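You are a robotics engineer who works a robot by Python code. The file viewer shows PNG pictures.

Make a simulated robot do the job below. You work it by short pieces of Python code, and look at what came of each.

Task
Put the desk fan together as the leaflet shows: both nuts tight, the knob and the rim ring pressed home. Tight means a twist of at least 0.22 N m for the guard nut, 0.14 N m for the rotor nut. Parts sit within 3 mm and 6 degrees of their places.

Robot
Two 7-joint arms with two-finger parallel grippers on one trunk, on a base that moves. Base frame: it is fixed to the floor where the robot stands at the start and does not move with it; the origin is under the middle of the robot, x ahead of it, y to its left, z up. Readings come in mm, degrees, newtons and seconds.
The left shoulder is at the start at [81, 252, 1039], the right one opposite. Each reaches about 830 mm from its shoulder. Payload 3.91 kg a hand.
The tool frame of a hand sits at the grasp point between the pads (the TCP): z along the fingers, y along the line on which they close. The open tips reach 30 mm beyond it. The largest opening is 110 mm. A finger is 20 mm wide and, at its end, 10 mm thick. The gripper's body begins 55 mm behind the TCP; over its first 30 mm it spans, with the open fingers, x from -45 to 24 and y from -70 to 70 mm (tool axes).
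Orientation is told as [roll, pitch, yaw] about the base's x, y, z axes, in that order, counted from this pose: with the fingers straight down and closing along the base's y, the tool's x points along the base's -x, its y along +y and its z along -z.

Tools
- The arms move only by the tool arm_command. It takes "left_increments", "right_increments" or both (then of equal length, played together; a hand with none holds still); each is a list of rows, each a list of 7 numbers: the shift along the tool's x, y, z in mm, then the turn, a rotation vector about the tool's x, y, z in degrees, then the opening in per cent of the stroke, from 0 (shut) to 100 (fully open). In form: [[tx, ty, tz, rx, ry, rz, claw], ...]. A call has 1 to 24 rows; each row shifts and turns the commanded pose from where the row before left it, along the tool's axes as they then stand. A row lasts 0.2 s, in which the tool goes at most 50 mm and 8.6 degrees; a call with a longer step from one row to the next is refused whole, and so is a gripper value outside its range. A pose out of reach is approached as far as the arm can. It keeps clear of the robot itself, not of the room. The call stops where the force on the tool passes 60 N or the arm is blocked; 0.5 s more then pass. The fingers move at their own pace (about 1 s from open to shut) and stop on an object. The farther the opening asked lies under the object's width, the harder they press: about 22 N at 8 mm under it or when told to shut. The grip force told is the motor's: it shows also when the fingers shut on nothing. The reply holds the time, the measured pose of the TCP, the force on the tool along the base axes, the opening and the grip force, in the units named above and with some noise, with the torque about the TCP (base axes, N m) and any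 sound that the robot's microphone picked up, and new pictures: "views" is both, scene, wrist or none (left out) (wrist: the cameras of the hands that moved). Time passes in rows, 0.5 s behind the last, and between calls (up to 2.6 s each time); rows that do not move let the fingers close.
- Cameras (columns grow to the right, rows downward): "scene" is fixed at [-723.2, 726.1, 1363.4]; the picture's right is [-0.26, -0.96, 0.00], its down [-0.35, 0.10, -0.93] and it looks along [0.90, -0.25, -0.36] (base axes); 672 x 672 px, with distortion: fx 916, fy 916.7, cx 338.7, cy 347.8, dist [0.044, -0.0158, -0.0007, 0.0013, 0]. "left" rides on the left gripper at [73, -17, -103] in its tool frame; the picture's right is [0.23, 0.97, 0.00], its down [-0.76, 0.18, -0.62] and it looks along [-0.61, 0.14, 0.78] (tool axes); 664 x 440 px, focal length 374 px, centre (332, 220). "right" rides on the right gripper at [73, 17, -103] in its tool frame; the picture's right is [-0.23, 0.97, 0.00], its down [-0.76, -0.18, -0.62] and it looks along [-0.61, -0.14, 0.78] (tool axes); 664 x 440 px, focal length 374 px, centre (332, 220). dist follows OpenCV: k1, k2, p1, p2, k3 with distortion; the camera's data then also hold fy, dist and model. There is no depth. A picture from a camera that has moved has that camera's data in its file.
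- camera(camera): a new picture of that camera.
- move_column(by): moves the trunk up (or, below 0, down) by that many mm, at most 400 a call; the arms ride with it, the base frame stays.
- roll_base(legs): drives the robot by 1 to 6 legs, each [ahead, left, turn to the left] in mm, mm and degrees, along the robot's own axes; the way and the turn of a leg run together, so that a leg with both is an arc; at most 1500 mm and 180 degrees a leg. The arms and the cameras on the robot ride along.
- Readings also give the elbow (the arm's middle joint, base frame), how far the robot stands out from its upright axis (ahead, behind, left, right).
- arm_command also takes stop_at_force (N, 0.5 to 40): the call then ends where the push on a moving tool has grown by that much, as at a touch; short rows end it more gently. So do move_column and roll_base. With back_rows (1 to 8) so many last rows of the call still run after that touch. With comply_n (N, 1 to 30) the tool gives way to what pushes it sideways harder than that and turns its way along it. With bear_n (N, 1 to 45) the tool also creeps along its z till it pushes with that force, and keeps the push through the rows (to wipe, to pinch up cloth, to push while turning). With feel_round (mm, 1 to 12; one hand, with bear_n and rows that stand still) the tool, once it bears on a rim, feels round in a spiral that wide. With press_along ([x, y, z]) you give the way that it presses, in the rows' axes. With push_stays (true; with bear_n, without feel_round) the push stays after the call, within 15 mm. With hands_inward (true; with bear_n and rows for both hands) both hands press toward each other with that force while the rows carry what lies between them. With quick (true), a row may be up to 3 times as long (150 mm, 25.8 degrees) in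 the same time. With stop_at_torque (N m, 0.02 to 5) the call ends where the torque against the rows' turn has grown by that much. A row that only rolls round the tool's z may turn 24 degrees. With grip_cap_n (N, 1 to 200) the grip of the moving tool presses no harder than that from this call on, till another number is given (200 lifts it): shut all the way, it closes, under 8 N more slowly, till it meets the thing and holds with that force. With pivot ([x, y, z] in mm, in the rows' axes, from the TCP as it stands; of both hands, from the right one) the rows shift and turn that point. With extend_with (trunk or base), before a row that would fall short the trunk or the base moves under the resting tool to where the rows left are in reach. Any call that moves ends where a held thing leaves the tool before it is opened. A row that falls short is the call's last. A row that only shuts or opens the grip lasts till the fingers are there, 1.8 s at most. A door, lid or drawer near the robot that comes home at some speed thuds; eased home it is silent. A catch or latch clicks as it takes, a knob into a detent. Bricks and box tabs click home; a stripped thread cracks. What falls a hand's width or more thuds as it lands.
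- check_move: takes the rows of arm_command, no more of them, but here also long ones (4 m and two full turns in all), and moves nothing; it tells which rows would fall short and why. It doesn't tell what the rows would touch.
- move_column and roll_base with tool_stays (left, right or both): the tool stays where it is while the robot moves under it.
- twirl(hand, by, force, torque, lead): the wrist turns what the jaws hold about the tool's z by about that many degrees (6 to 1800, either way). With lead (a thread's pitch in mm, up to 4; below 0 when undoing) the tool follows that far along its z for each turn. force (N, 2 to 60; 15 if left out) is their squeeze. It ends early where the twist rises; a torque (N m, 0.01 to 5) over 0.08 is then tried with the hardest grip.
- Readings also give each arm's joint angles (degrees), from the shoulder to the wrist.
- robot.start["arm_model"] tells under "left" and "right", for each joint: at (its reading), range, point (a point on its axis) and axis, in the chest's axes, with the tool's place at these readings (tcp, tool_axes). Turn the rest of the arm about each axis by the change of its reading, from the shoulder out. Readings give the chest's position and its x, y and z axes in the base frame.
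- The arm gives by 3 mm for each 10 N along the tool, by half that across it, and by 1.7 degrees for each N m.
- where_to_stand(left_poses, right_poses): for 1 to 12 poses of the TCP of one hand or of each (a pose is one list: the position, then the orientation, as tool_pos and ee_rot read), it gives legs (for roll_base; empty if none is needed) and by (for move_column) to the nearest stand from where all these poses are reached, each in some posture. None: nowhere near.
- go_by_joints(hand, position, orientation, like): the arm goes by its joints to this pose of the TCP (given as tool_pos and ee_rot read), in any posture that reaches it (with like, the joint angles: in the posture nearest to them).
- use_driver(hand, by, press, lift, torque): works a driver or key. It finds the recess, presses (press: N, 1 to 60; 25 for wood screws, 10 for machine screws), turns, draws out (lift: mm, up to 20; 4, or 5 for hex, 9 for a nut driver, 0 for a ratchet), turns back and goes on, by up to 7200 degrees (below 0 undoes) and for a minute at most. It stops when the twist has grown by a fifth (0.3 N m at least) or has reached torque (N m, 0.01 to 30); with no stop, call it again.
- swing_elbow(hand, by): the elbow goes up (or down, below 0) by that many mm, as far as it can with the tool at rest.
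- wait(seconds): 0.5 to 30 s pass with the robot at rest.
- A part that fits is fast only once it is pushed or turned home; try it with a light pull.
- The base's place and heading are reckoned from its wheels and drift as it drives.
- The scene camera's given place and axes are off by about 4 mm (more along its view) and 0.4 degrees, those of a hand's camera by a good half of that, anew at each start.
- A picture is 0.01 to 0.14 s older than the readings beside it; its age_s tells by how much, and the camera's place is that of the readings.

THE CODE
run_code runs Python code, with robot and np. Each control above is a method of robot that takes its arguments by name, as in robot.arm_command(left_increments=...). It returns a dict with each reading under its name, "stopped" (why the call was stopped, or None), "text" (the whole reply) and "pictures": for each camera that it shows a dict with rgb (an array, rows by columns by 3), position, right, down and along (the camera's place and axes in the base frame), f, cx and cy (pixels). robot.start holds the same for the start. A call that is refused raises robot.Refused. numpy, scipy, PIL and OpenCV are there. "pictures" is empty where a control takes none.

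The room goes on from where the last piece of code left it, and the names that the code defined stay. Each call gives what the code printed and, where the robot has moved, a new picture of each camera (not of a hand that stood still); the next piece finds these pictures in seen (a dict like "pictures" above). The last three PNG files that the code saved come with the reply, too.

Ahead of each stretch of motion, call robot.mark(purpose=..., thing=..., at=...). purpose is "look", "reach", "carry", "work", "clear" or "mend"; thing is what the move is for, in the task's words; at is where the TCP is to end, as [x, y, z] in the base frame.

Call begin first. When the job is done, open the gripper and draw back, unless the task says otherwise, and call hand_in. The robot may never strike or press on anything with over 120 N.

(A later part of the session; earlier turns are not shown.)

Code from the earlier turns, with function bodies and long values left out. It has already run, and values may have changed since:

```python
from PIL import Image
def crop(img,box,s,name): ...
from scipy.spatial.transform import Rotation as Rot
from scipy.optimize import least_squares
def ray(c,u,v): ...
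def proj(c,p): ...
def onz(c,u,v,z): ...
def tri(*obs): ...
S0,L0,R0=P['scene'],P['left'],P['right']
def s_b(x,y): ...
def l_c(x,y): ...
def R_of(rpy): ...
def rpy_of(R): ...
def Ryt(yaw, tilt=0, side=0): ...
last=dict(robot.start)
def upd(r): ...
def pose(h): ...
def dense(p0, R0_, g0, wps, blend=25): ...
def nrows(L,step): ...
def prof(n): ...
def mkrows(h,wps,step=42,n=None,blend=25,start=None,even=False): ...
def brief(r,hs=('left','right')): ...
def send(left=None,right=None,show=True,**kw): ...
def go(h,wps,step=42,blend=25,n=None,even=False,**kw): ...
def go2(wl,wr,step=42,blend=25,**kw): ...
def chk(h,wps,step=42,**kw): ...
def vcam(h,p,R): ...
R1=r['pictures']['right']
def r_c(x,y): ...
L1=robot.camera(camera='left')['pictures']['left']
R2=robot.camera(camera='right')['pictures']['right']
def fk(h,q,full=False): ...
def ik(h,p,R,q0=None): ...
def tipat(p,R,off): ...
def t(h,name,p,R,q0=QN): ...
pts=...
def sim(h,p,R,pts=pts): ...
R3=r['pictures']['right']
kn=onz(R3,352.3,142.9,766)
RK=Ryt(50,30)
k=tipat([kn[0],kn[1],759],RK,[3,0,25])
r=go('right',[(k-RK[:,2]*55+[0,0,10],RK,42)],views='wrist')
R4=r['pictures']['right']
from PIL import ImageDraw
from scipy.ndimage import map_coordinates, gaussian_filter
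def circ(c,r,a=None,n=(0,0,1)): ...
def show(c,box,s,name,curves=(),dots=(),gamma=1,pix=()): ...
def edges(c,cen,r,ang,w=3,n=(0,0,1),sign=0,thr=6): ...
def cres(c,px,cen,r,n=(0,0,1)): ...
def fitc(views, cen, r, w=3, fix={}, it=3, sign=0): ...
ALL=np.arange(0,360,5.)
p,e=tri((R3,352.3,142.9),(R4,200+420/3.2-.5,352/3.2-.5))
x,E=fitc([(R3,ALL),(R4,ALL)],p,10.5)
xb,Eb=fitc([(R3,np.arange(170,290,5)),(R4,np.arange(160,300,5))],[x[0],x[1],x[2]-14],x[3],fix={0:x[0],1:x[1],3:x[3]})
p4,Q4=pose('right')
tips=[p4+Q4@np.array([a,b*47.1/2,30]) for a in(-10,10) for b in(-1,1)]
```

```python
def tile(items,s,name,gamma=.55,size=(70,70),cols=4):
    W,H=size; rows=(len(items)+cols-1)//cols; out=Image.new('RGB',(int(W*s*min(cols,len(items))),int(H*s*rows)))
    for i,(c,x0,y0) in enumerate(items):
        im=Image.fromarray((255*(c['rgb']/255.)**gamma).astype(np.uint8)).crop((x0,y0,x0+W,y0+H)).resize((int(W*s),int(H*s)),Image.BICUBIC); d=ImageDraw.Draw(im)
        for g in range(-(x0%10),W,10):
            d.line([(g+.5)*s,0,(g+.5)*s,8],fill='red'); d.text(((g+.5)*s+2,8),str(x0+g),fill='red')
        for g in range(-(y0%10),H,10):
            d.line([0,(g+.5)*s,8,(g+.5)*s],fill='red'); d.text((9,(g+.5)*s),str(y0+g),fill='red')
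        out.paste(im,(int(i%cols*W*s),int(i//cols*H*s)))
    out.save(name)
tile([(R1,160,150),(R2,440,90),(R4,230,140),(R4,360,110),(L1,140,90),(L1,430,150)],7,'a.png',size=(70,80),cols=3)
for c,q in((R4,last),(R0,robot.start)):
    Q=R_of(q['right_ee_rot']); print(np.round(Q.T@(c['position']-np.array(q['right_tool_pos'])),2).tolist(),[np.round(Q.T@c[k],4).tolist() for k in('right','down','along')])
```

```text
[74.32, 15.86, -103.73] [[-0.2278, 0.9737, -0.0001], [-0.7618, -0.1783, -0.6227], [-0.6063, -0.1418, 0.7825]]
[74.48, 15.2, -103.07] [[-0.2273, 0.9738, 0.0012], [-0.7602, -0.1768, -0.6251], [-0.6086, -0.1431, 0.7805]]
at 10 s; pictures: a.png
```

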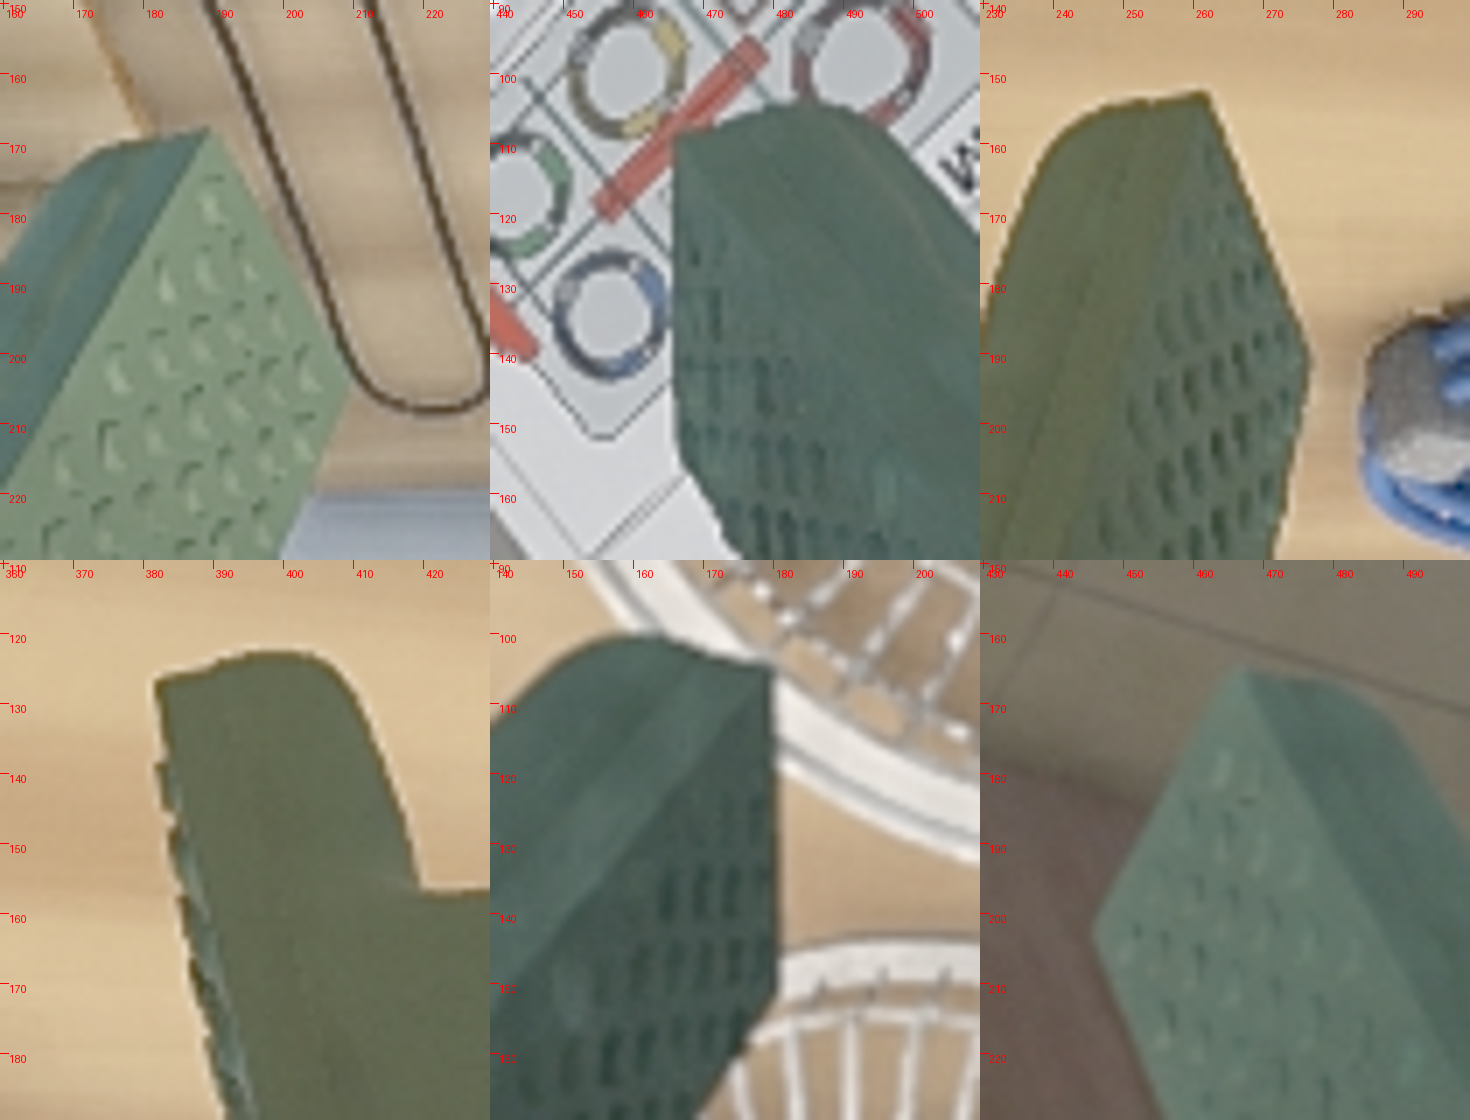

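```python
def rel(c,p,Q): return Q.T@(c['position']-p),np.array([Q.T@c[k] for k in('right','down','along')])
# mean given mount, from several still pictures
GIV={}
for h in('left','right'):
    a=[];b=[]
    for i in range(6):
        rr=robot.camera(camera=h); 
        if h+'_tool_pos' in rr: upd(rr)
        o,A=rel(rr['pictures'][h],*pose(h)); a.append(o);b.append(A)
    GIV[h]=(np.mean(a,0),Rot.from_matrix(np.array(b)).mean().as_matrix()); print(h,np.round(a,2).tolist(),np.round(GIV[h][1],4).tolist())
print(rr.keys()); print(rr['text'])
FP={'right':[((10,-54.95),(189.6,167.5)),((-10,-54.95),(210.5,202.5)),((10,54.95),(465.8,109.3)),((-10,54.95),(466.3,154.5)),((10,-23.55),(262.0,152.3)),((-10,-23.55),(276.6,190.5)),((10,23.55),(381.2,126.6))],
    'left':[((10,-54.9),(180.0,104.7)),((-10,-54.9),(180.8,151.0)),((10,54.9),(467.0,164.0)),((-10,54.9),(445.6,202.0))]}
def corr(c,d):
    A=np.array([c['right'],c['down'],c['along']]); B=Rot.from_rotvec(d[3:6],degrees=True).as_matrix()@A
    o=dict(c); o.update(position=c['position']+A.T@d[:3],right=B[0],down=B[1],along=B[2],cx=331.5,cy=219.5); return o
def toolcam(h,d): 
    o,A=GIV[h]; return corr(dict(position=o,right=A[0],down=A[1],along=A[2],f=374.5),d)
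DC={}
for h in FP:
    X=np.array([[*a,30] for a,b in FP[h]],float);Y=np.array([b for a,b in FP[h]])
    f=lambda d:np.r_[((proj(toolcam(h,d),X)-Y)/0.5).ravel(),d[:3]/3,d[3:]/0.4]
    s=least_squares(f,np.zeros(6)); DC[h]=s.x; print(h,np.round(s.x,2).tolist(),(proj(toolcam(h,s.x),X)-Y).ravel(),toolcam(h,s.x)['position'])
C=lambda c,h:corr(c,DC[h])
x,E=fitc([(C(R3,'right'),ALL),(C(R4,'right'),ALL)],tri((C(R3,'right'),352.3,142.9),(C(R4,'right'),330.7,109.5))[0],10.5)
```

```text
left [[72.0, -17.09, -103.2], [72.0, -17.09, -103.2], [72.0, -17.09, -103.2], [72.0, -17.09, -103.2], [72.0, -17.09, -103.2], [72.0, -17.09, -103.2]] [[0.2282, 0.9736, 0.0005], [-0.7609, 0.1786, -0.6237], [-0.6074, 0.1419, 0.7816]]
right [[74.32, 15.86, -103.73], [74.32, 15.86, -103.73], [74.32, 15.86, -103.73], [74.32, 15.86, -103.73], [74.32, 15.86, -103.73], [74.32, 15.86, -103.73]] [[-0.2278, 0.9737, -0.0001], [-0.7619, -0.1783, -0.6227], [-0.6064, -0.1418, 0.7824]]
dict_keys(['stopped', 'text', 'taken', 'pictures'])
taken
right [3.67, -2.75, 0.45, 0.96, -0.04, 0.26] [-0.2 -1.3 -0.3  1.8 -0.1 -0.7 -0.5  1.   0.3 -1.3  1.5  0.9 -0.7 -0.2] [  75.3   19.9 -101.7]
left [2.62, -2.51, 3.56, 0.54, 0.05, -0.31] [-0.  -1.4  0.5  1.3 -0.5 -0.7  0.1  0.9] [ 72.3 -14.5 -98.9]
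fit [556.31, 383.04, 772.19, 10.85] n [72, 70] med px 0.17
at 10 s; pictures: none, as the robot has not moved
```

```python
r3=lambda x,y:(200+x/3.2-.5,y/3.2-.5)
VW={'S0':(S0,'scene',0),'L0':(L0,'left',0),'R0':(R0,'right',0),'R1':(R1,'right',0),'L1':(L1,'left',1),'R2':(R2,'right',1),'R3':(R3,'right',1),'R4':(R4,'right',1)}
OB={'knob':{'S0':s_b(1150,293),'L0':l_c(122,484),'R3':r3(489,459),'R4':r3(420,352)},
'black':{'S0':s_b(1220,354),'L0':l_c(104,319),'R3':r3(617,255)},
'pin':{'S0':s_b(1076,457),'L0':l_c(411,64),'R3':r3(1260,121)},
'rotor':{'S0':s_b(666,298),'L0':l_c(593,632),'R3':r3(903,785),'R4':r3(963,668),'L1':r_c(147,403)},
'shaft':{'S0':s_b(986,100),'L0':l_c(475,394)},
'cap':{'S0':s_b(284,347),'L0':l_c(1028,614),'L1':r_c(485,517)},
'hole':{'S0':s_b(531,642),'L0':l_c(1056,87),'L1':r_c(547,123)},
'gplug':{'R0':r_c(1500,189),'R3':r3(299,363),'R4':r3(58,232)},
'gplug2':{'R3':r3(273,475),'R4':r3(47,396)},
'yplug1':{'R0':r_c(1495,84),'R3':r3(368,171)},
'yplug2':{'R0':r_c(1418,150),'R3':r3(215,182)},
'bplug':{'R3':r3(501,719),'R4':r3(438,633),'L0':l_c(263,674)},
'led':{'R1':r_c(1436,96),'R2':r_c(532,440)},
'red':{'R1':r_c(1197,150),'R2':r_c(348,418)},
'grey':{'R1':r_c(1328,196),'R2':r_c(505,471)},
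'bat1':{'R0':r_c(706,631),'R2':r_c(618,293)},
'bat2':{'R0':r_c(658,656),'R2':r_c(597,340)},
'bat3':{'R0':r_c(614,678),'R2':r_c(577,381)},
'teal':{'R0':r_c(530,528),'R2':r_c(392,256)},
'white':{'R0':r_c(547,577),'R2':r_c(447,301)},
'corner':{'R0':r_c(243,563),'R1':r_c(1020,232),'R2':r_c(257,412)},
'usb':{'R0':r_c(1208,61),'S0':(290+732/4-.5,140+1013/4-.5)},
}
def BA(verbose=True):
    global DC,PT,GEO,DS,ODO
    names=list(OB); X0=np.array([tri(*[(VW[v][0],*u) for v,u in OB[n].items()])[0] for n in names])
    def cams(x):
        D={'left':x[0:6],'right':x[6:12],'scene':x[12:18]}; od=x[18:21]; Rz=Rot.from_euler('z',od[2],degrees=True).as_matrix(); out={}
        for k,(c,h,st) in VW.items():
            cc=corr(c,D[h])
            if h=='scene': cc['cx']=c['cx']-.5;cc['cy']=c['cy']-.5
            if st==0:
                o=np.array([120,120,0]); cc.update(position=Rz@(cc['position']-o)+o+[od[0],od[1],0],right=Rz@cc['right'],down=Rz@cc['down'],along=Rz@cc['along'])
            out[k]=cc
        return D,out
    def f(x):
        D,cs=cams(x); g=x[21:25]; X=x[25:].reshape(-1,3); res=[]
        for n,p in zip(names,X):
            for v,u in OB[n].items(): res.append((proj(cs[v],p)[0]-u)/0.5)
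        for h in FP:
            Xf=np.array([[np.sign(a[0])*(10+g[0])+g[1],a[1]+np.sign(a[1])*g[2],30+g[3]] for a,b in FP[h]]);Y=np.array([b for a,b in FP[h]])
            res.append(((proj(toolcam(h,D[h]),Xf)-Y)/0.5).ravel())
        pr=np.r_[[2.]*3,[.3]*3,[2.]*3,[.3]*3,[4,4,6],[.4]*3,[6,6,.6],[1,.5,.7,1.]]
        return np.r_[np.concatenate(res),x[:25]/pr]
    s=least_squares(f,np.r_[np.zeros(25),X0.ravel()],loss='soft_l1',f_scale=2)
    x=s.x; DC={'left':x[0:6],'right':x[6:12]};DS=x[12:18];ODO=x[18:21];GEO=x[21:25];PT=dict(zip(names,x[25:].reshape(-1,3)))
    sd=np.sqrt(np.diag(np.linalg.inv(s.jac.T@s.jac)))
    D,cs=cams(x)
    if verbose:
        print('L',x[:6].round(2).tolist(),'R',x[6:12].round(2).tolist(),'S',DS.round(2).tolist(),'odo',ODO.round(2).tolist(),'geo',GEO.round(2).tolist());print('sd',sd[:25].round(2).tolist())
        for n in names: print(n,PT[n],{v:round(float(np.linalg.norm(proj(cs[v],PT[n])[0]-u)),1) for v,u in OB[n].items()})
    return cs
CS=BA()
```

```text
L [3.51, -1.72, -0.9, 0.49, 0.25, -0.15] R [3.64, -0.28, -4.29, 0.31, 0.06, 0.1] S [-1.73, -0.87, -0.31, -0.2, -0.11, -0.05] odo [-1.39, -3.23, 0.81] geo [-0.28, 0.97, 1.09, -1.42]
sd [0.42, 0.9, 0.62, 0.16, 0.13, 0.08, 0.31, 0.86, 0.59, 0.1, 0.08, 0.06, 3.22, 3.41, 3.36, 0.14, 0.14, 0.19, 0.6, 0.62, 0.07, 0.09, 0.56, 0.24, 0.94]
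knob [553.3 380.1 773.4] {'S0': 0.3, 'L0': 0.5, 'R3': 0.1, 'R4': 0.3}
black [490.8 368.7 773.3] {'S0': 0.3, 'L0': 0.6, 'R3': 0.4}
pin [387.  449.2 790.3] {'S0': 0.2, 'L0': 0.6, 'R3': 0.4}
rotor [566.2 568.7 787.4] {'S0': 0.5, 'L0': 0.5, 'R3': 0.3, 'R4': 0.2, 'L1': 0.4}
shaft [424.4 471.7 911.9] {'S0': 0.3, 'L0': 0.1}
cap [506.1 712.8 809.1] {'S0': 0.5, 'L0': 0.3, 'L1': 0.2}
hole [351.8 643.3 763.8] {'S0': 0.2, 'L0': 0.1, 'L1': 0.2}
gplug [559.6 323.2 772.6] {'R0': 1.2, 'R3': 0.4, 'R4': 0.3}
gplug2 [591.6 335.2 773.9] {'R3': 0.5, 'R4': 0.3}
yplug1 [512.  311.4 767.3] {'R0': 0.4, 'R3': 0.3}
yplug2 [534.3 284.5 767.9] {'R0': 0.1, 'R3': 0.0}
bplug [629.6 446.4 775. ] {'R3': 0.4, 'R4': 0.2, 'L0': 0.1}
led [ 766.9 -233.7  805.6] {'R1': 0.1, 'R2': 0.1}
red [ 677.8 -296.8  806.6] {'R1': 0.0, 'R2': 0.0}
grey [ 790.4 -301.9  777. ] {'R1': 0.3, 'R2': 0.3}
bat1 [723.3 -99.7 810.6] {'R0': 0.8, 'R2': 0.7}
bat2 [ 737.7 -134.2  810.4] {'R0': 0.3, 'R2': 0.3}
bat3 [ 749.9 -166.9  811.3] {'R0': 0.2, 'R2': 0.2}
teal [ 635.4 -178.5  796.3] {'R0': 0.1, 'R2': 0.1}
white [ 670.6 -182.1  798.4] {'R0': 0.2, 'R2': 0.2}
corner [ 653.2 -394.5  755.1] {'R0': 0.2, 'R1': 0.5, 'R2': 0.4}
usb [471.6 183.4 786. ] {'R0': 0.3, 'S0': 0.5}
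at 10 s; pictures: none, as the robot has not moved
```

```python
hd=lambda a:np.array([np.cos(np.radians(a)),np.sin(np.radians(a)),0])
kn=PT['knob']
kg=tipat(np.r_[kn[:2],762.8]-4*hd(50),RK,[10,0,30]); print(kg)
robot.mark(purpose="reach",thing="knob",at=kg.tolist())
r=go('right',[(kg-RK[:,2]*22,RK,33),(kg,RK,33)],step=16,blend=12,views='wrist')
R5=r['pictures']['right']; c=C(R5,'right')
show(c,(220,80,440,240),6,'a.png',[circ(kn,10.7),circ(kn-[0,0,12],10.7)],gamma=.6)
```

```text
[546.6 372.1 793.8]
t 10.9 stopped: None
  right pos [547.1, 373.1, 791.5] rot [0.1, -29.9, 50.3] F [1.0, -0.7, -0.5] T [0.0, -0.01, 0.03] w 37.1 gf 0.1 
     q [121.7, 15.6, -103.3, 110.9, 53.2, -71.2, 82.0] elbow [628.6, 34.5, 1026.4]
  >> right joints allow a turn about the tool's z of: [160.0, -210.0]
at 11 s; pictures: scene, right, a.png
```

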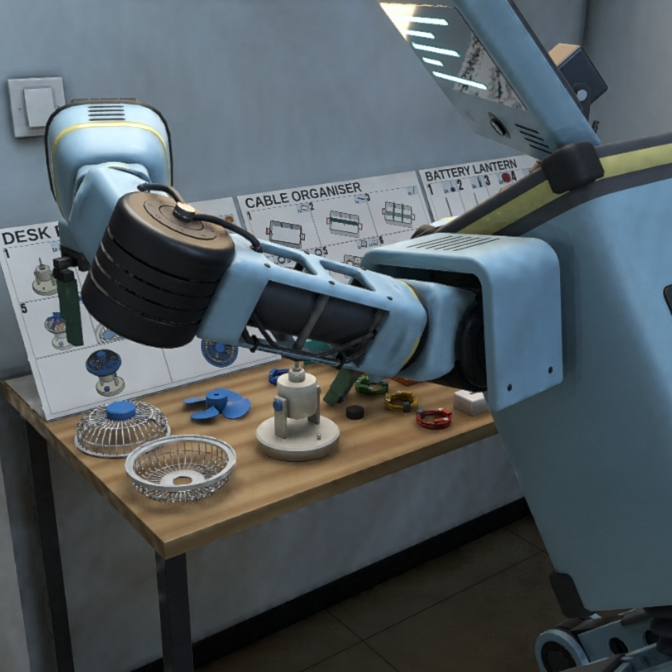

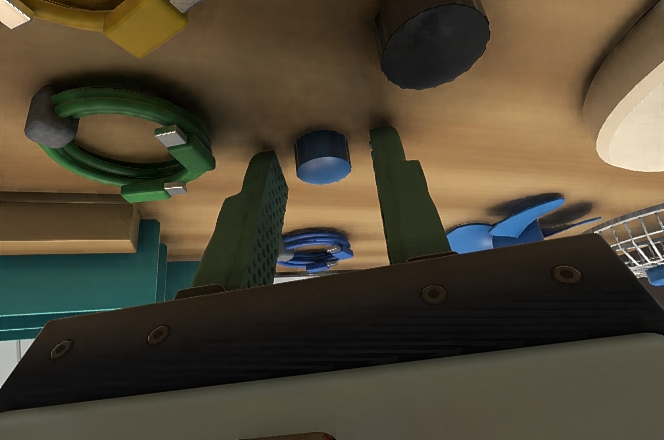

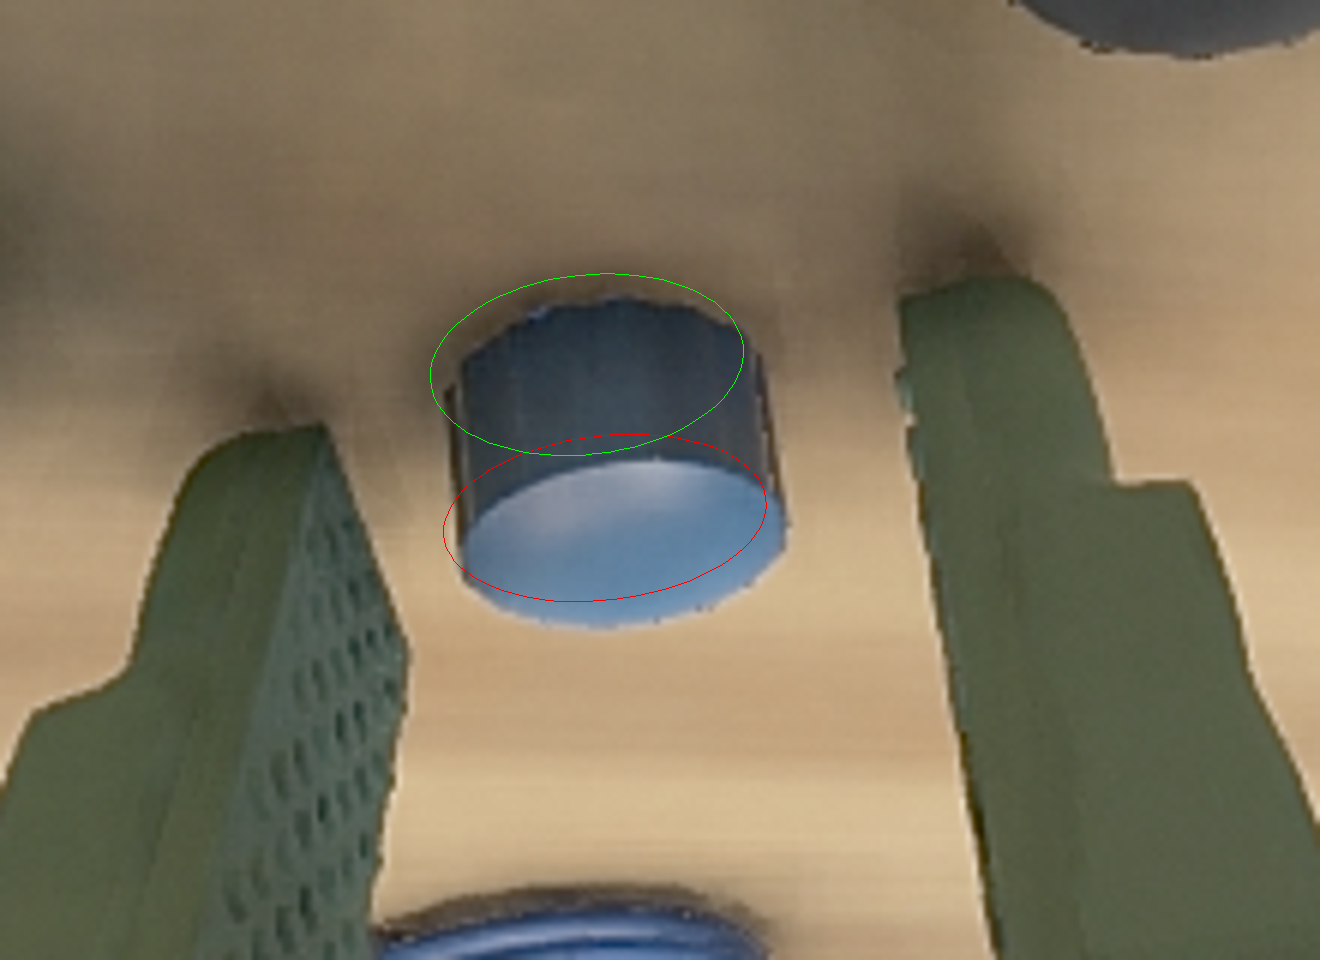

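```python
def snap(h): return robot.camera(camera=h)['pictures'][h]
def campose(c,h):
    o,A=GIV[h]; Q=np.array([c['right'],c['down'],c['along']]).T@A; Q=Rot.from_matrix(Q).as_matrix(); return c['position']-Q@o,Q
R5b=snap('right')
for c in (R5,seen['right'],R5b,snap('right')): 
    p,Q=campose(c,'right'); print(p.round(2).tolist(),rpy_of(Q).round(2).tolist(),c['age_s'])
    x,E=fitc([(C(c,'right'),ALL)],kn+[0,0,1],10.7,w=6,fix={3:10.7})
r=upd(robot.wait(seconds=0.5)); print(r['text'])
```

```text
[546.26, 374.48, 793.7] [0.18, -29.86, 50.2] 0.034
fit [552.36, 380.62, 775.65, 10.7] n [70] med px 0.23
[546.26, 374.48, 793.7] [0.18, -29.86, 50.2] 0.034
fit [552.37, 380.63, 775.64, 10.7] n [70] med px 0.23
[546.26, 374.48, 793.7] [0.18, -29.86, 50.2] 0.034
fit [552.35, 380.61, 775.66, 10.7] n [70] med px 0.22
[546.26, 374.48, 793.7] [0.18, -29.86, 50.2] 0.034
fit [552.35, 380.61, 775.66, 10.7] n [70] med px 0.23
clock: 11.4
left_tool_pos: [271.5, 701.1, 1036.3]
left_ee_rot: [0.0, 0.0, 27.7]
left_force: [0.3, 0.4, 0.7]
left_mean force: [-0.05, 0.0, -0.16]
left_ft_torque: [0.01, -0.03, 0.02]
left_gripper_width: 109.8
left_grip_force: 0.2
left_joint angles: [25.4, 109.8, 27.1, 109.8, 115.0, -99.6, 28.1]
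left_elbow: [-27.2, 675.3, 1164.4]
right_tool_pos: [547.1, 373.0, 791.8]
right_ee_rot: [0.1, -29.9, 50.2]
right_force: [0.1, -0.1, -0.1]
right_mean force: [0.1, -0.42, -0.41]
right_ft_torque: [-0.01, 0.04, 0.01]
right_gripper_width: 37.1
right_grip_force: 0.1
right_joint angles: [121.8, 15.6, -103.3, 111.0, 53.2, -71.3, 82.0]
right_elbow: [629.3, 36.9, 1024.6]
trunk travel left (down, up): [-304.0, 211.0]
robot x, y, heading: [122.0, 124.9, 27.6]
stands out: [524.0, 315.0, 636.0, 374.0]
chest position: [177.7, 152.1, 1053.5]
chest axes: [[0.7389, 0.3882, -0.5508], [-0.4651, 0.8853, 0.0], [0.4876, 0.2561, 0.8347]]
at 11 s; pictures: scene
```

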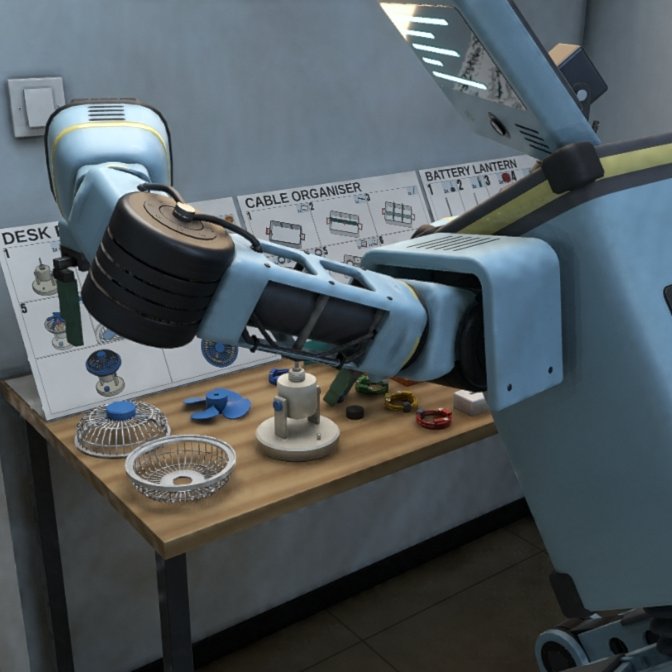

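```python
RD={'R0':([432.5,18.7,1085.1],[0,.1,0]),'R1':([418.4,-250.8,1121.5],[-.1,-15.1,-55]),'R2':([608.4,94.2,1122.4],[0,-15,-27.2]),'R3':([491.9,304.4,948.5],[-.3,-7.1,49.7]),'R4':([532.9,351.7,840.3],[.1,-29.9,50.2]),'R5':([547.1,373.05,791.65],[.1,-29.9,50.25]),'L0':([402.5,444.2,1036.2],[-.1,0,0]),'L1':([271.5,701.2,1036.0],[0,0,27.7])}
for k,(p,e) in RD.items():
    c=globals()[k]; o,A=rel(c,np.array(p),R_of(e)); h='right' if k[0]=='R' else 'left'
    nom=np.array([73,17 if h=='right' else -17,-103.])
    print(k,o.round(2).tolist(),'base diff',(R_of(e)@(o-nom)).round(2).tolist(),Rot.from_matrix(A@GIV[h][1].T).as_rotvec(degrees=True).round(2).tolist())
c=snap('right'); print(rel(c,*pose('right'))[0],c['age_s'])
print(fk('right',last['right_joint angles'])[0])
```

```text
R0 [74.48, 15.2, -103.07] base diff [-1.48, -1.8, 0.07] [0.18, 0.04, 0.06]
R1 [71.73, 16.74, -102.04] base diff [0.64, -1.36, -0.6] [0.11, -0.01, 0.01]
R2 [71.68, 16.97, -101.1] base diff [1.55, -0.84, -1.5] [0.16, 0.06, -0.01]
R3 [74.41, 16.37, -104.38] base diff [-0.54, -1.6, 1.2] [0.05, -0.02, 0.08]
R4 [74.32, 15.86, -103.73] base diff [-0.09, -1.89, -0.03] [-0.0, -0.0, -0.0]
R5 [72.73, 17.37, -105.29] base diff [-0.86, -0.46, 2.12] [-0.05, -0.01, -0.06]
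L0 [71.9, -18.08, -103.87] base diff [1.1, -1.08, 0.87] [-0.06, -0.2, -0.11]
L1 [71.95, -17.0, -103.2] base diff [0.93, 0.49, 0.2] [0.0, 0.01, -0.01]
[  72.7   17.2 -105.4] 0.042
[546.3 372.9 793.2]
at 11 s; pictures: none, as the robot has not moved
```

```python
GIV={'right':(np.array([73,17,-103.]),GIV['right'][1]),'left':(np.array([73,-17,-103.]),GIV['left'][1])}
def fromread(c,h,p,e):
    Q=R_of(e); o,A=GIV[h]; d=dict(c); d.update(position=np.array(p)+Q@o,right=Q@A[0],down=Q@A[1],along=Q@A[2]); return d
crop(R5['rgb'],(0,0,664,300),2.4,'a.png')
x,E=fitc([(C(R5,'right'),ALL)],kn+[0,0,1],10.7,w=6,fix={3:10.7}); OB['knob']['R5']=tuple(proj(C(R5,'right'),x[:3])[0])
for k in('R3','R4'):
    c=C(globals()[k],'right'); x,E=fitc([(c,ALL)],kn,10.7,w=3,fix={3:10.7}); OB['knob'][k]=tuple(proj(c,x[:3])[0])
OB['gplug']['R5']=(171.5,138.5);OB['gplug2']['R5']=(176,189.5);OB['bplug']['R5']=(334,250.5)
FP['right']+=[((10,-18.55),(273.5,150.0)),((-10,-18.55),(287.8,189.5)),((10,18.55),(369.3,129.2))]
VW['R5']=(R5,'right',1)
print('GIVEN');CS=BA()
for k,(p,e) in RD.items(): VW[k]=(fromread(globals()[k],VW[k][1],p,e),)+VW[k][1:]
print('READ');CS=BA()
```

```text
fit [552.36, 380.62, 775.65, 10.7] n [70] med px 0.23
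fit [552.6, 379.62, 775.59, 10.7] n [72] med px 0.11
fit [551.69, 378.53, 775.71, 10.7] n [70] med px 0.15
GIVEN
L [3.35, -2.05, 0.12, 0.62, 0.27, -0.21] R [1.14, -2.66, -4.44, 0.69, -0.26, -0.07] S [-1.36, 0.08, -2.24, -0.24, -0.08, -0.05] odo [-2.28, -3.5, 0.79] geo [-0.25, 1.35, 0.93, -0.52]
sd [0.39, 0.93, 0.58, 0.16, 0.12, 0.07, 0.28, 0.89, 0.56, 0.11, 0.08, 0.06, 3.2, 3.4, 3.39, 0.14, 0.14, 0.19, 0.63, 0.64, 0.07, 0.08, 0.58, 0.15, 0.78]
knob [553.6 379.7 773.3] {'S0': 0.3, 'L0': 0.8, 'R3': 0.6, 'R4': 1.7, 'R5': 0.9}
black [491.1 368.3 772.7] {'S0': 0.3, 'L0': 0.6, 'R3': 0.4}
pin [387.1 449.  789.8] {'S0': 0.2, 'L0': 0.9, 'R3': 0.5}
rotor [566.6 569.  787.3] {'S0': 0.6, 'L0': 0.6, 'R3': 0.8, 'R4': 0.2, 'L1': 0.4}
shaft [424.4 471.4 911.6] {'S0': 0.1, 'L0': 0.0}
cap [507.4 713.2 808.2] {'S0': 0.6, 'L0': 0.4, 'L1': 0.1}
hole [352.7 643.7 762.5] {'S0': 0.4, 'L0': 0.3, 'L1': 0.5}
gplug [558.9 322.8 773.6] {'R0': 0.4, 'R3': 0.1, 'R4': 4.1, 'R5': 2.0}
gplug2 [591.2 334.9 774. ] {'R3': 0.3, 'R4': 3.0, 'R5': 1.2}
yplug1 [511.1 310.2 770.2] {'R0': 0.4, 'R3': 0.3}
yplug2 [533.4 283.7 770.1] {'R0': 0.3, 'R3': 0.2}
bplug [628.7 445.7 776.2] {'R3': 0.1, 'R4': 2.1, 'L0': 0.2, 'R5': 1.2}
led [ 769.1 -234.9  804.5] {'R1': 0.2, 'R2': 0.2}
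red [ 680.2 -298.8  804.4] {'R1': 0.1, 'R2': 0.1}
grey [ 793.5 -303.7  775.8] {'R1': 0.3, 'R2': 0.4}
bat1 [ 725.2 -100.7  809.3] {'R0': 0.8, 'R2': 0.7}
bat2 [ 739.9 -135.5  808.8] {'R0': 0.4, 'R2': 0.3}
bat3 [ 752.4 -168.4  809.6] {'R0': 0.2, 'R2': 0.2}
teal [ 637.5 -180.5  793.2] {'R0': 0.1, 'R2': 0.1}
white [ 672.9 -183.9  795.6] {'R0': 0.1, 'R2': 0.1}
corner [ 656.5 -398.3  750.9] {'R0': 0.6, 'R1': 0.7, 'R2': 0.2}
usb [471.4 183.2 786. ] {'R0': 0.2, 'S0': 0.3}
READ
L [2.95, -0.49, -0.7, 0.47, 0.16, -0.15] R [2.19, -0.54, -5.5, 0.37, 0.05, 0.06] S [-1.17, 0.02, -0.72, -0.25, -0.06, 0.13] odo [-1.81, -2.86, 0.74] geo [-0.25, 0.86, 1.03, -1.85]
sd [0.38, 0.85, 0.58, 0.15, 0.11, 0.08, 0.24, 0.81, 0.52, 0.09, 0.07, 0.06, 3.16, 3.39, 3.29, 0.14, 0.14, 0.18, 0.58, 0.61, 0.07, 0.08, 0.49, 0.16, 0.85]
knob [553.9 380.2 773.4] {'S0': 0.3, 'L0': 0.5, 'R3': 0.2, 'R4': 1.1, 'R5': 0.8}
black [491.3 368.5 773.3] {'S0': 0.2, 'L0': 0.5, 'R3': 0.3}
pin [387.7 449.3 790.1] {'S0': 0.2, 'L0': 0.4, 'R3': 0.3}
rotor [566.6 568.9 787.4] {'S0': 0.7, 'L0': 0.5, 'R3': 0.4, 'R4': 0.6, 'L1': 0.4}
shaft [424.8 472.  911.7] {'S0': 0.1, 'L0': 0.1}
cap [507.3 713.3 807.9] {'S0': 0.5, 'L0': 0.3, 'L1': 0.2}
hole [352.5 643.4 762.6] {'S0': 0.3, 'L0': 0.1, 'L1': 0.2}
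gplug [558.4 323.  774.5] {'R0': 0.4, 'R3': 0.4, 'R4': 0.6, 'R5': 0.5}
gplug2 [591.4 335.1 774.3] {'R3': 0.1, 'R4': 0.1, 'R5': 0.1}
yplug1 [510.3 310.1 772.8] {'R0': 0.1, 'R3': 0.1}
yplug2 [532.5 283.8 772.5] {'R0': 0.1, 'R3': 0.0}
bplug [629.3 446.  775.7] {'R3': 0.4, 'R4': 0.1, 'L0': 0.3, 'R5': 0.2}
led [ 763.4 -231.9  807. ] {'R1': 0.0, 'R2': 0.1}
red [ 674.4 -294.8  808. ] {'R1': 0.0, 'R2': 0.1}
grey [ 787.  -300.1  778.1] {'R1': 0.2, 'R2': 0.3}
bat1 [719.5 -97.8 812.9] {'R0': 0.7, 'R2': 0.6}
bat2 [ 733.8 -132.2  812.6] {'R0': 0.3, 'R2': 0.2}
bat3 [ 746.1 -164.7  813.4] {'R0': 0.2, 'R2': 0.2}
teal [ 631.5 -175.5  799.6] {'R0': 0.1, 'R2': 0.1}
white [ 666.6 -179.2  801.3] {'R0': 0.3, 'R2': 0.3}
corner [ 650.  -392.3  756. ] {'R0': 0.5, 'R1': 0.5, 'R2': 0.4}
usb [470.7 184.5 787.6] {'R0': 0.2, 'S0': 0.2}
at 11 s; pictures: a.png
```

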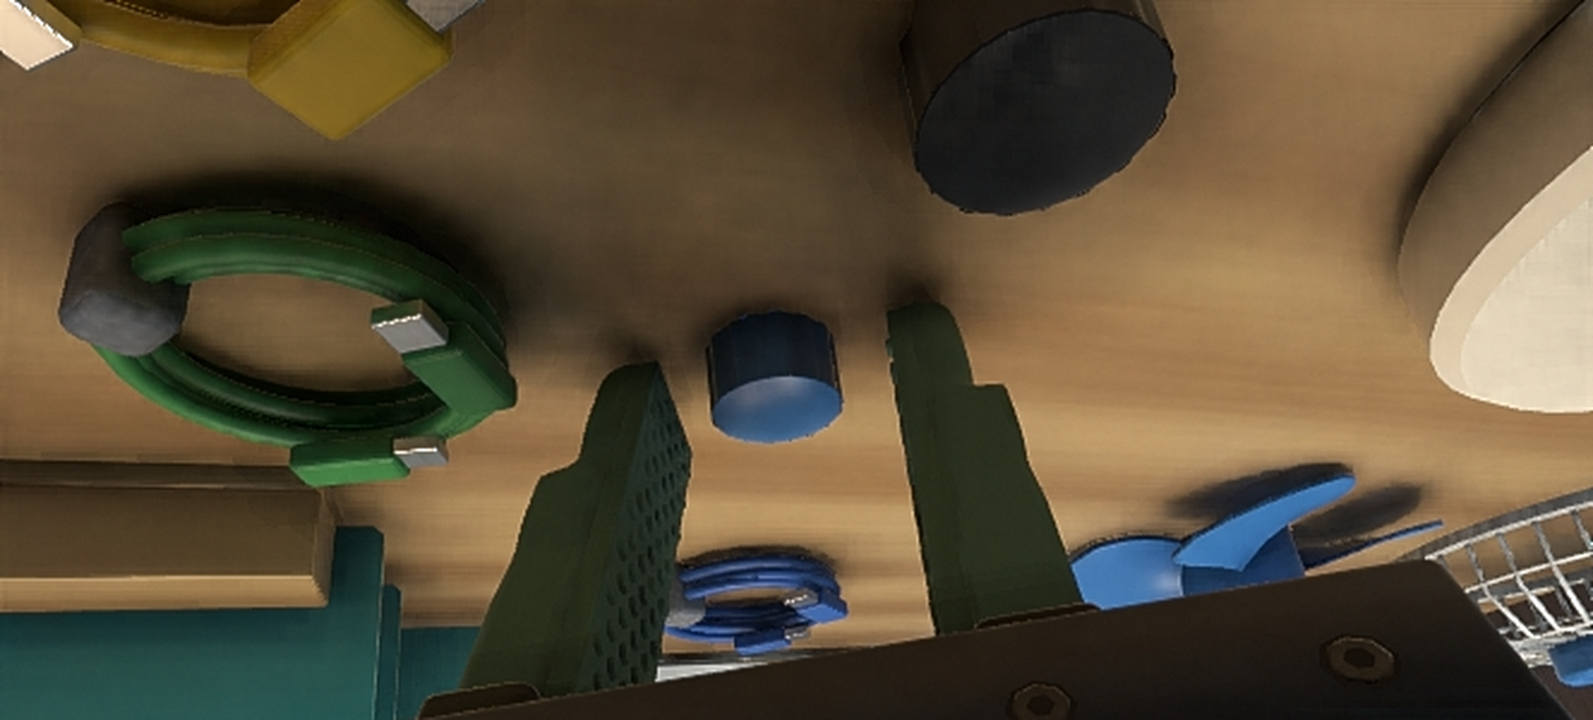

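```python
def pic(r,h,name=None):
    c=fromread(r['pictures'][h],h,r[h+'_tool_pos'],r[h+'_ee_rot']); c['tp']=np.array(r[h+'_tool_pos'],float); c['tR']=R_of(r[h+'_ee_rot']); c['hand']=h
    if name: VW[name]=(c,h,1)
    return C(c,h)
def now(h,name=None):
    r=dict(last); r['pictures']={h:snap(h)}; return pic(r,h,name)
def W(name): return C(VW[name][0],VW[name][1])
def setgrip(h,g,n=1,**kw): return send(**{h:[[0,0,0,0,0,0,g]]*n},**kw)
r=setgrip('right',0,views='wrist')
c=pic(r,'right','R6')
x,E=fitc([(c,ALL)],PT['knob'],10.7,w=5,fix={3:10.7}); print('in tool',c['tR'].T@(x[:3]-c['tp']))
show(c,(220,80,440,240),6,'a.png',[circ(x[:3],10.7),circ(x[:3]-[0,0,12],10.7)],gamma=.6)
```

```text
t 12.0 stopped: None
  right pos [547.2, 373.0, 792.0] rot [0.1, -29.9, 50.2] F [0.1, 0.6, -0.4] T [0.0, -0.03, 0.02] w 20.8 gf 21.2 
     q [121.8, 15.6, -103.3, 111.0, 53.2, -71.3, 82.0] elbow [629.3, 36.9, 1024.6]
  >> right joints allow a turn about the tool's z of: [160.0, -210.0]
fit [554.04, 380.74, 772.81, 10.7] n [71] med px 0.22
in tool [ 0.6 -0.3 21.8]
at 12 s; pictures: scene, right, a.png
```

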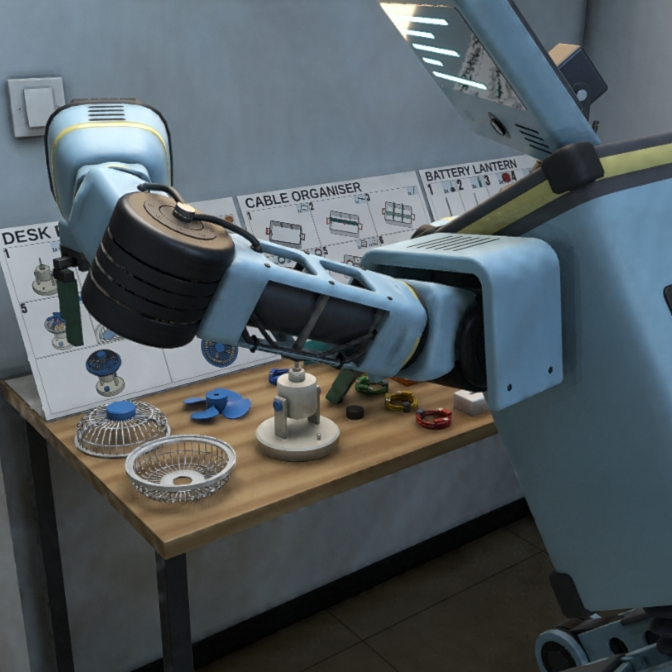

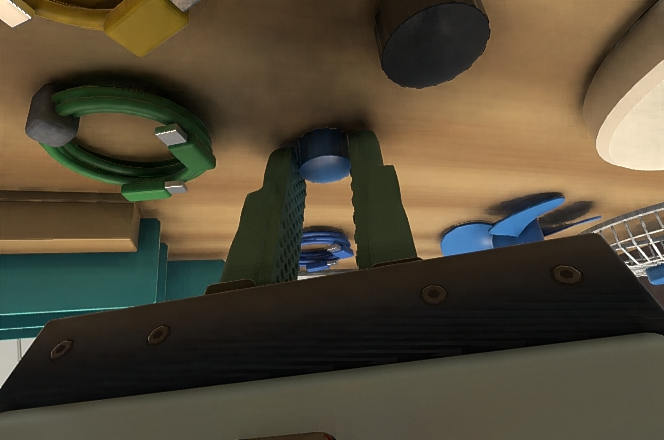

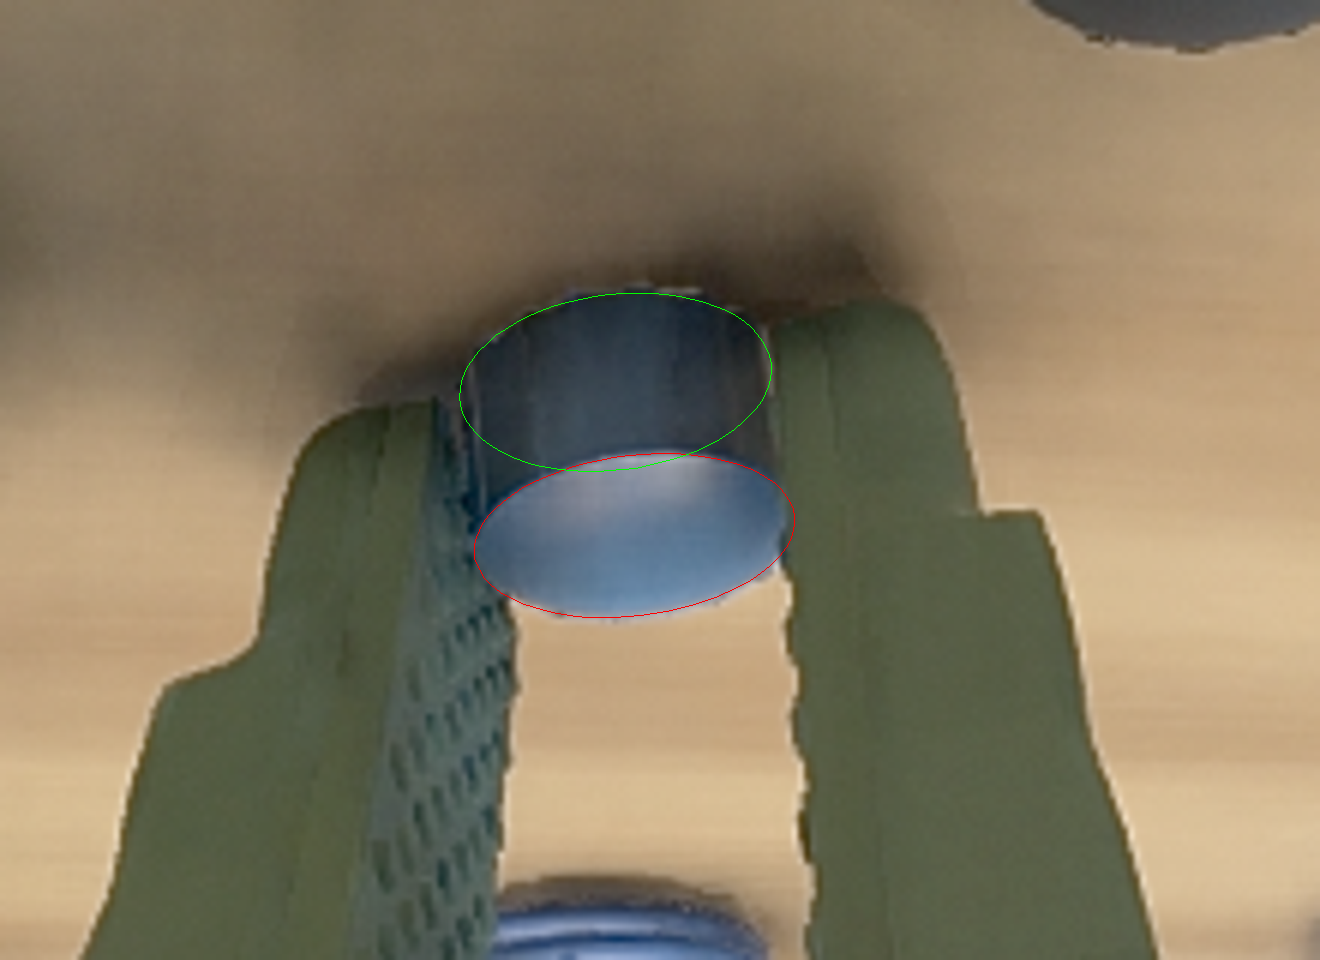

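```python
CS={k:v for k,v in CS.items()}
ax=PT['shaft']
c3=W('R3'); cL0=CS['L0']
xm,E=fitc([(c3,np.arange(0,360,4.)),(cL0,np.arange(0,360,4.))],[ax[0],ax[1],870],30,w=6)
xd,E=fitc([(c3,np.arange(170,350,3.)),(cL0,np.r_[60:180:3,240:330:3])],[ax[0],ax[1],779],66,w=4)
show(c3,(450,0,664,230),5,'a.png',[circ(xm[:3],xm[3]),circ(xd[:3],xd[3])],[PT['pin'],ax])
show(cL0,(270,0,430,150),7,'b.png',[circ(xm[:3],xm[3]),circ(xd[:3],xd[3])],[PT['pin'],ax])
KOFF=np.array([6.5,7.6,-30.8])
def kat(f,l,z): return np.r_[ax[:2],z]+f*hd(50)+l*hd(140)-KOFF
wp=[(pose('right')[0]+[-5,-6,35],RK),(kat(-65,-115,815),RK),(kat(-66,-20,812),RK),(kat(-52,13,803),RK)]
chk('right',wp,step=30); chk('right',wp+[(kat(-41,14,780),RK)],step=30)
```

```text
fit [424.2, 471.56, 861.27, 27.06] n [74, 85] med px 0.24
fit [425.09, 471.64, 782.47, 64.36] n [23, 22] med px 0.43
11 rows: every row is in reach
13 rows: every row is in reach
at 12 s; pictures: scene, a.png, b.png
```

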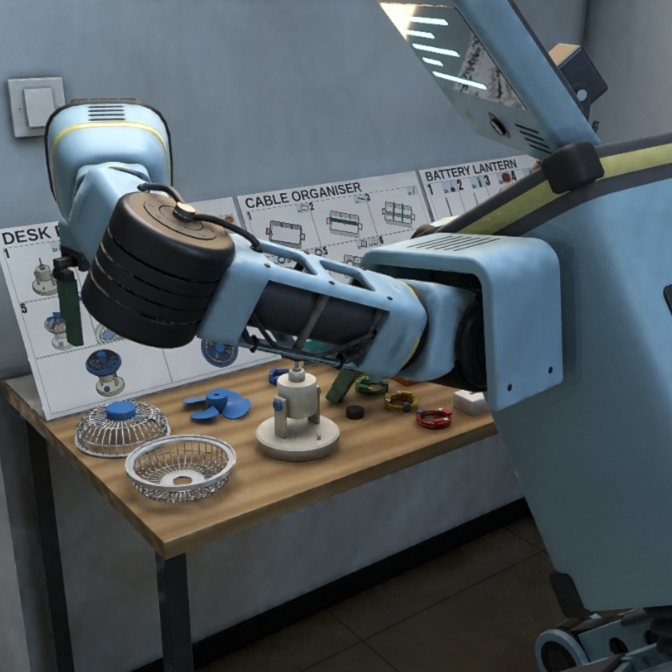

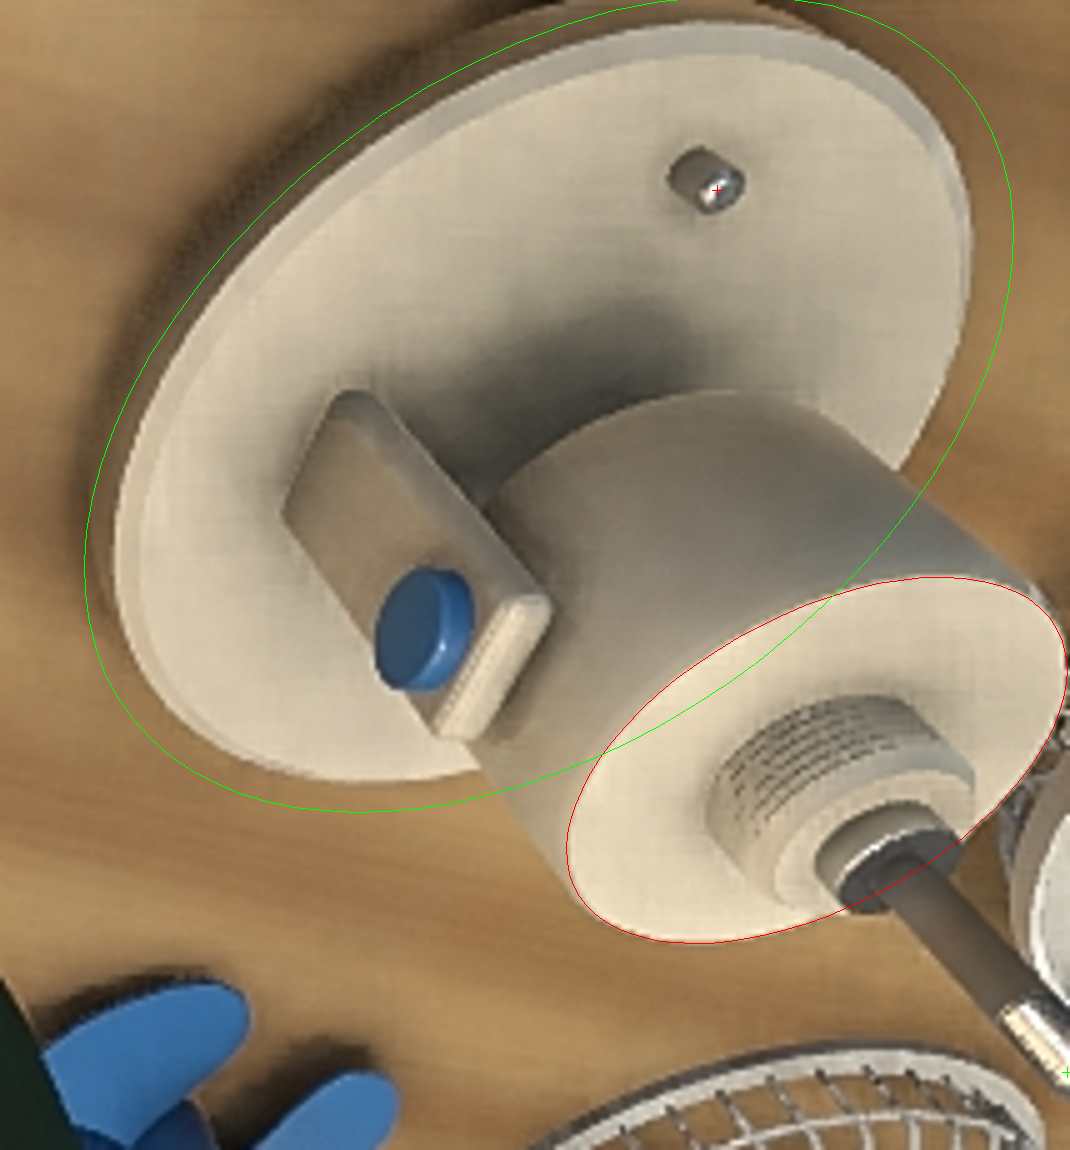

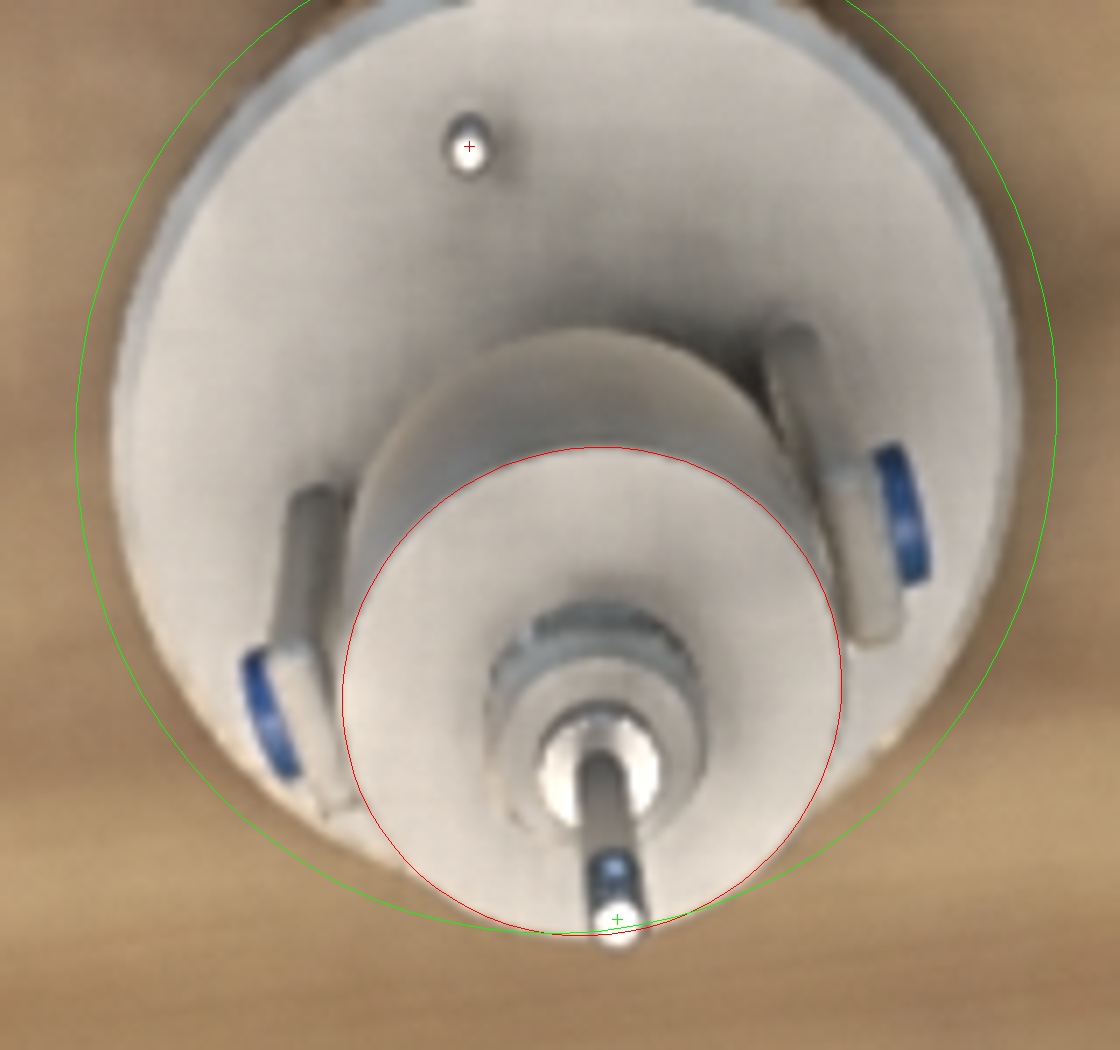

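```python
pn=PT['pin']
tgt=np.r_[pn[:2],804]-KOFF-1.5*hd(50)
robot.mark(purpose="carry",thing="knob",at=(np.r_[pn[:2],781]-KOFF).tolist())
r=go('right',[(pose('right')[0]+[-5,-6,35],RK),(kat(-65,-115,817),RK),(kat(-64,-20,814),RK),(tgt,RK)],step=28,views='wrist')
c=pic(r,'right','R7'); print(tgt)
kb=c['tp']+c['tR']@RK.T@KOFF
show(c,(240,40,420,220),6,'a.png',[circ(kb,10.7),circ(kb+[0,0,12.2],10.7),circ(pn,2.2),circ(pn-[0,0,8],3)],gamma=.7)
```

```text
t 14.8 stopped: None
  right pos [379.1, 441.3, 835.5] rot [0.2, -30.0, 49.7] F [-0.7, 0.1, -0.2] T [0.0, 0.0, -0.03] w 20.3 gf 21.6 
     q [123.9, -11.3, -98.1, 105.9, 58.4, -85.5, 98.4] elbow [550.1, 171.6, 1045.5]
  >> right joints allow a turn about the tool's z of: [110.0, -30.0]
[380.2 440.5 834.8]
at 15 s; pictures: scene, right, a.png
```

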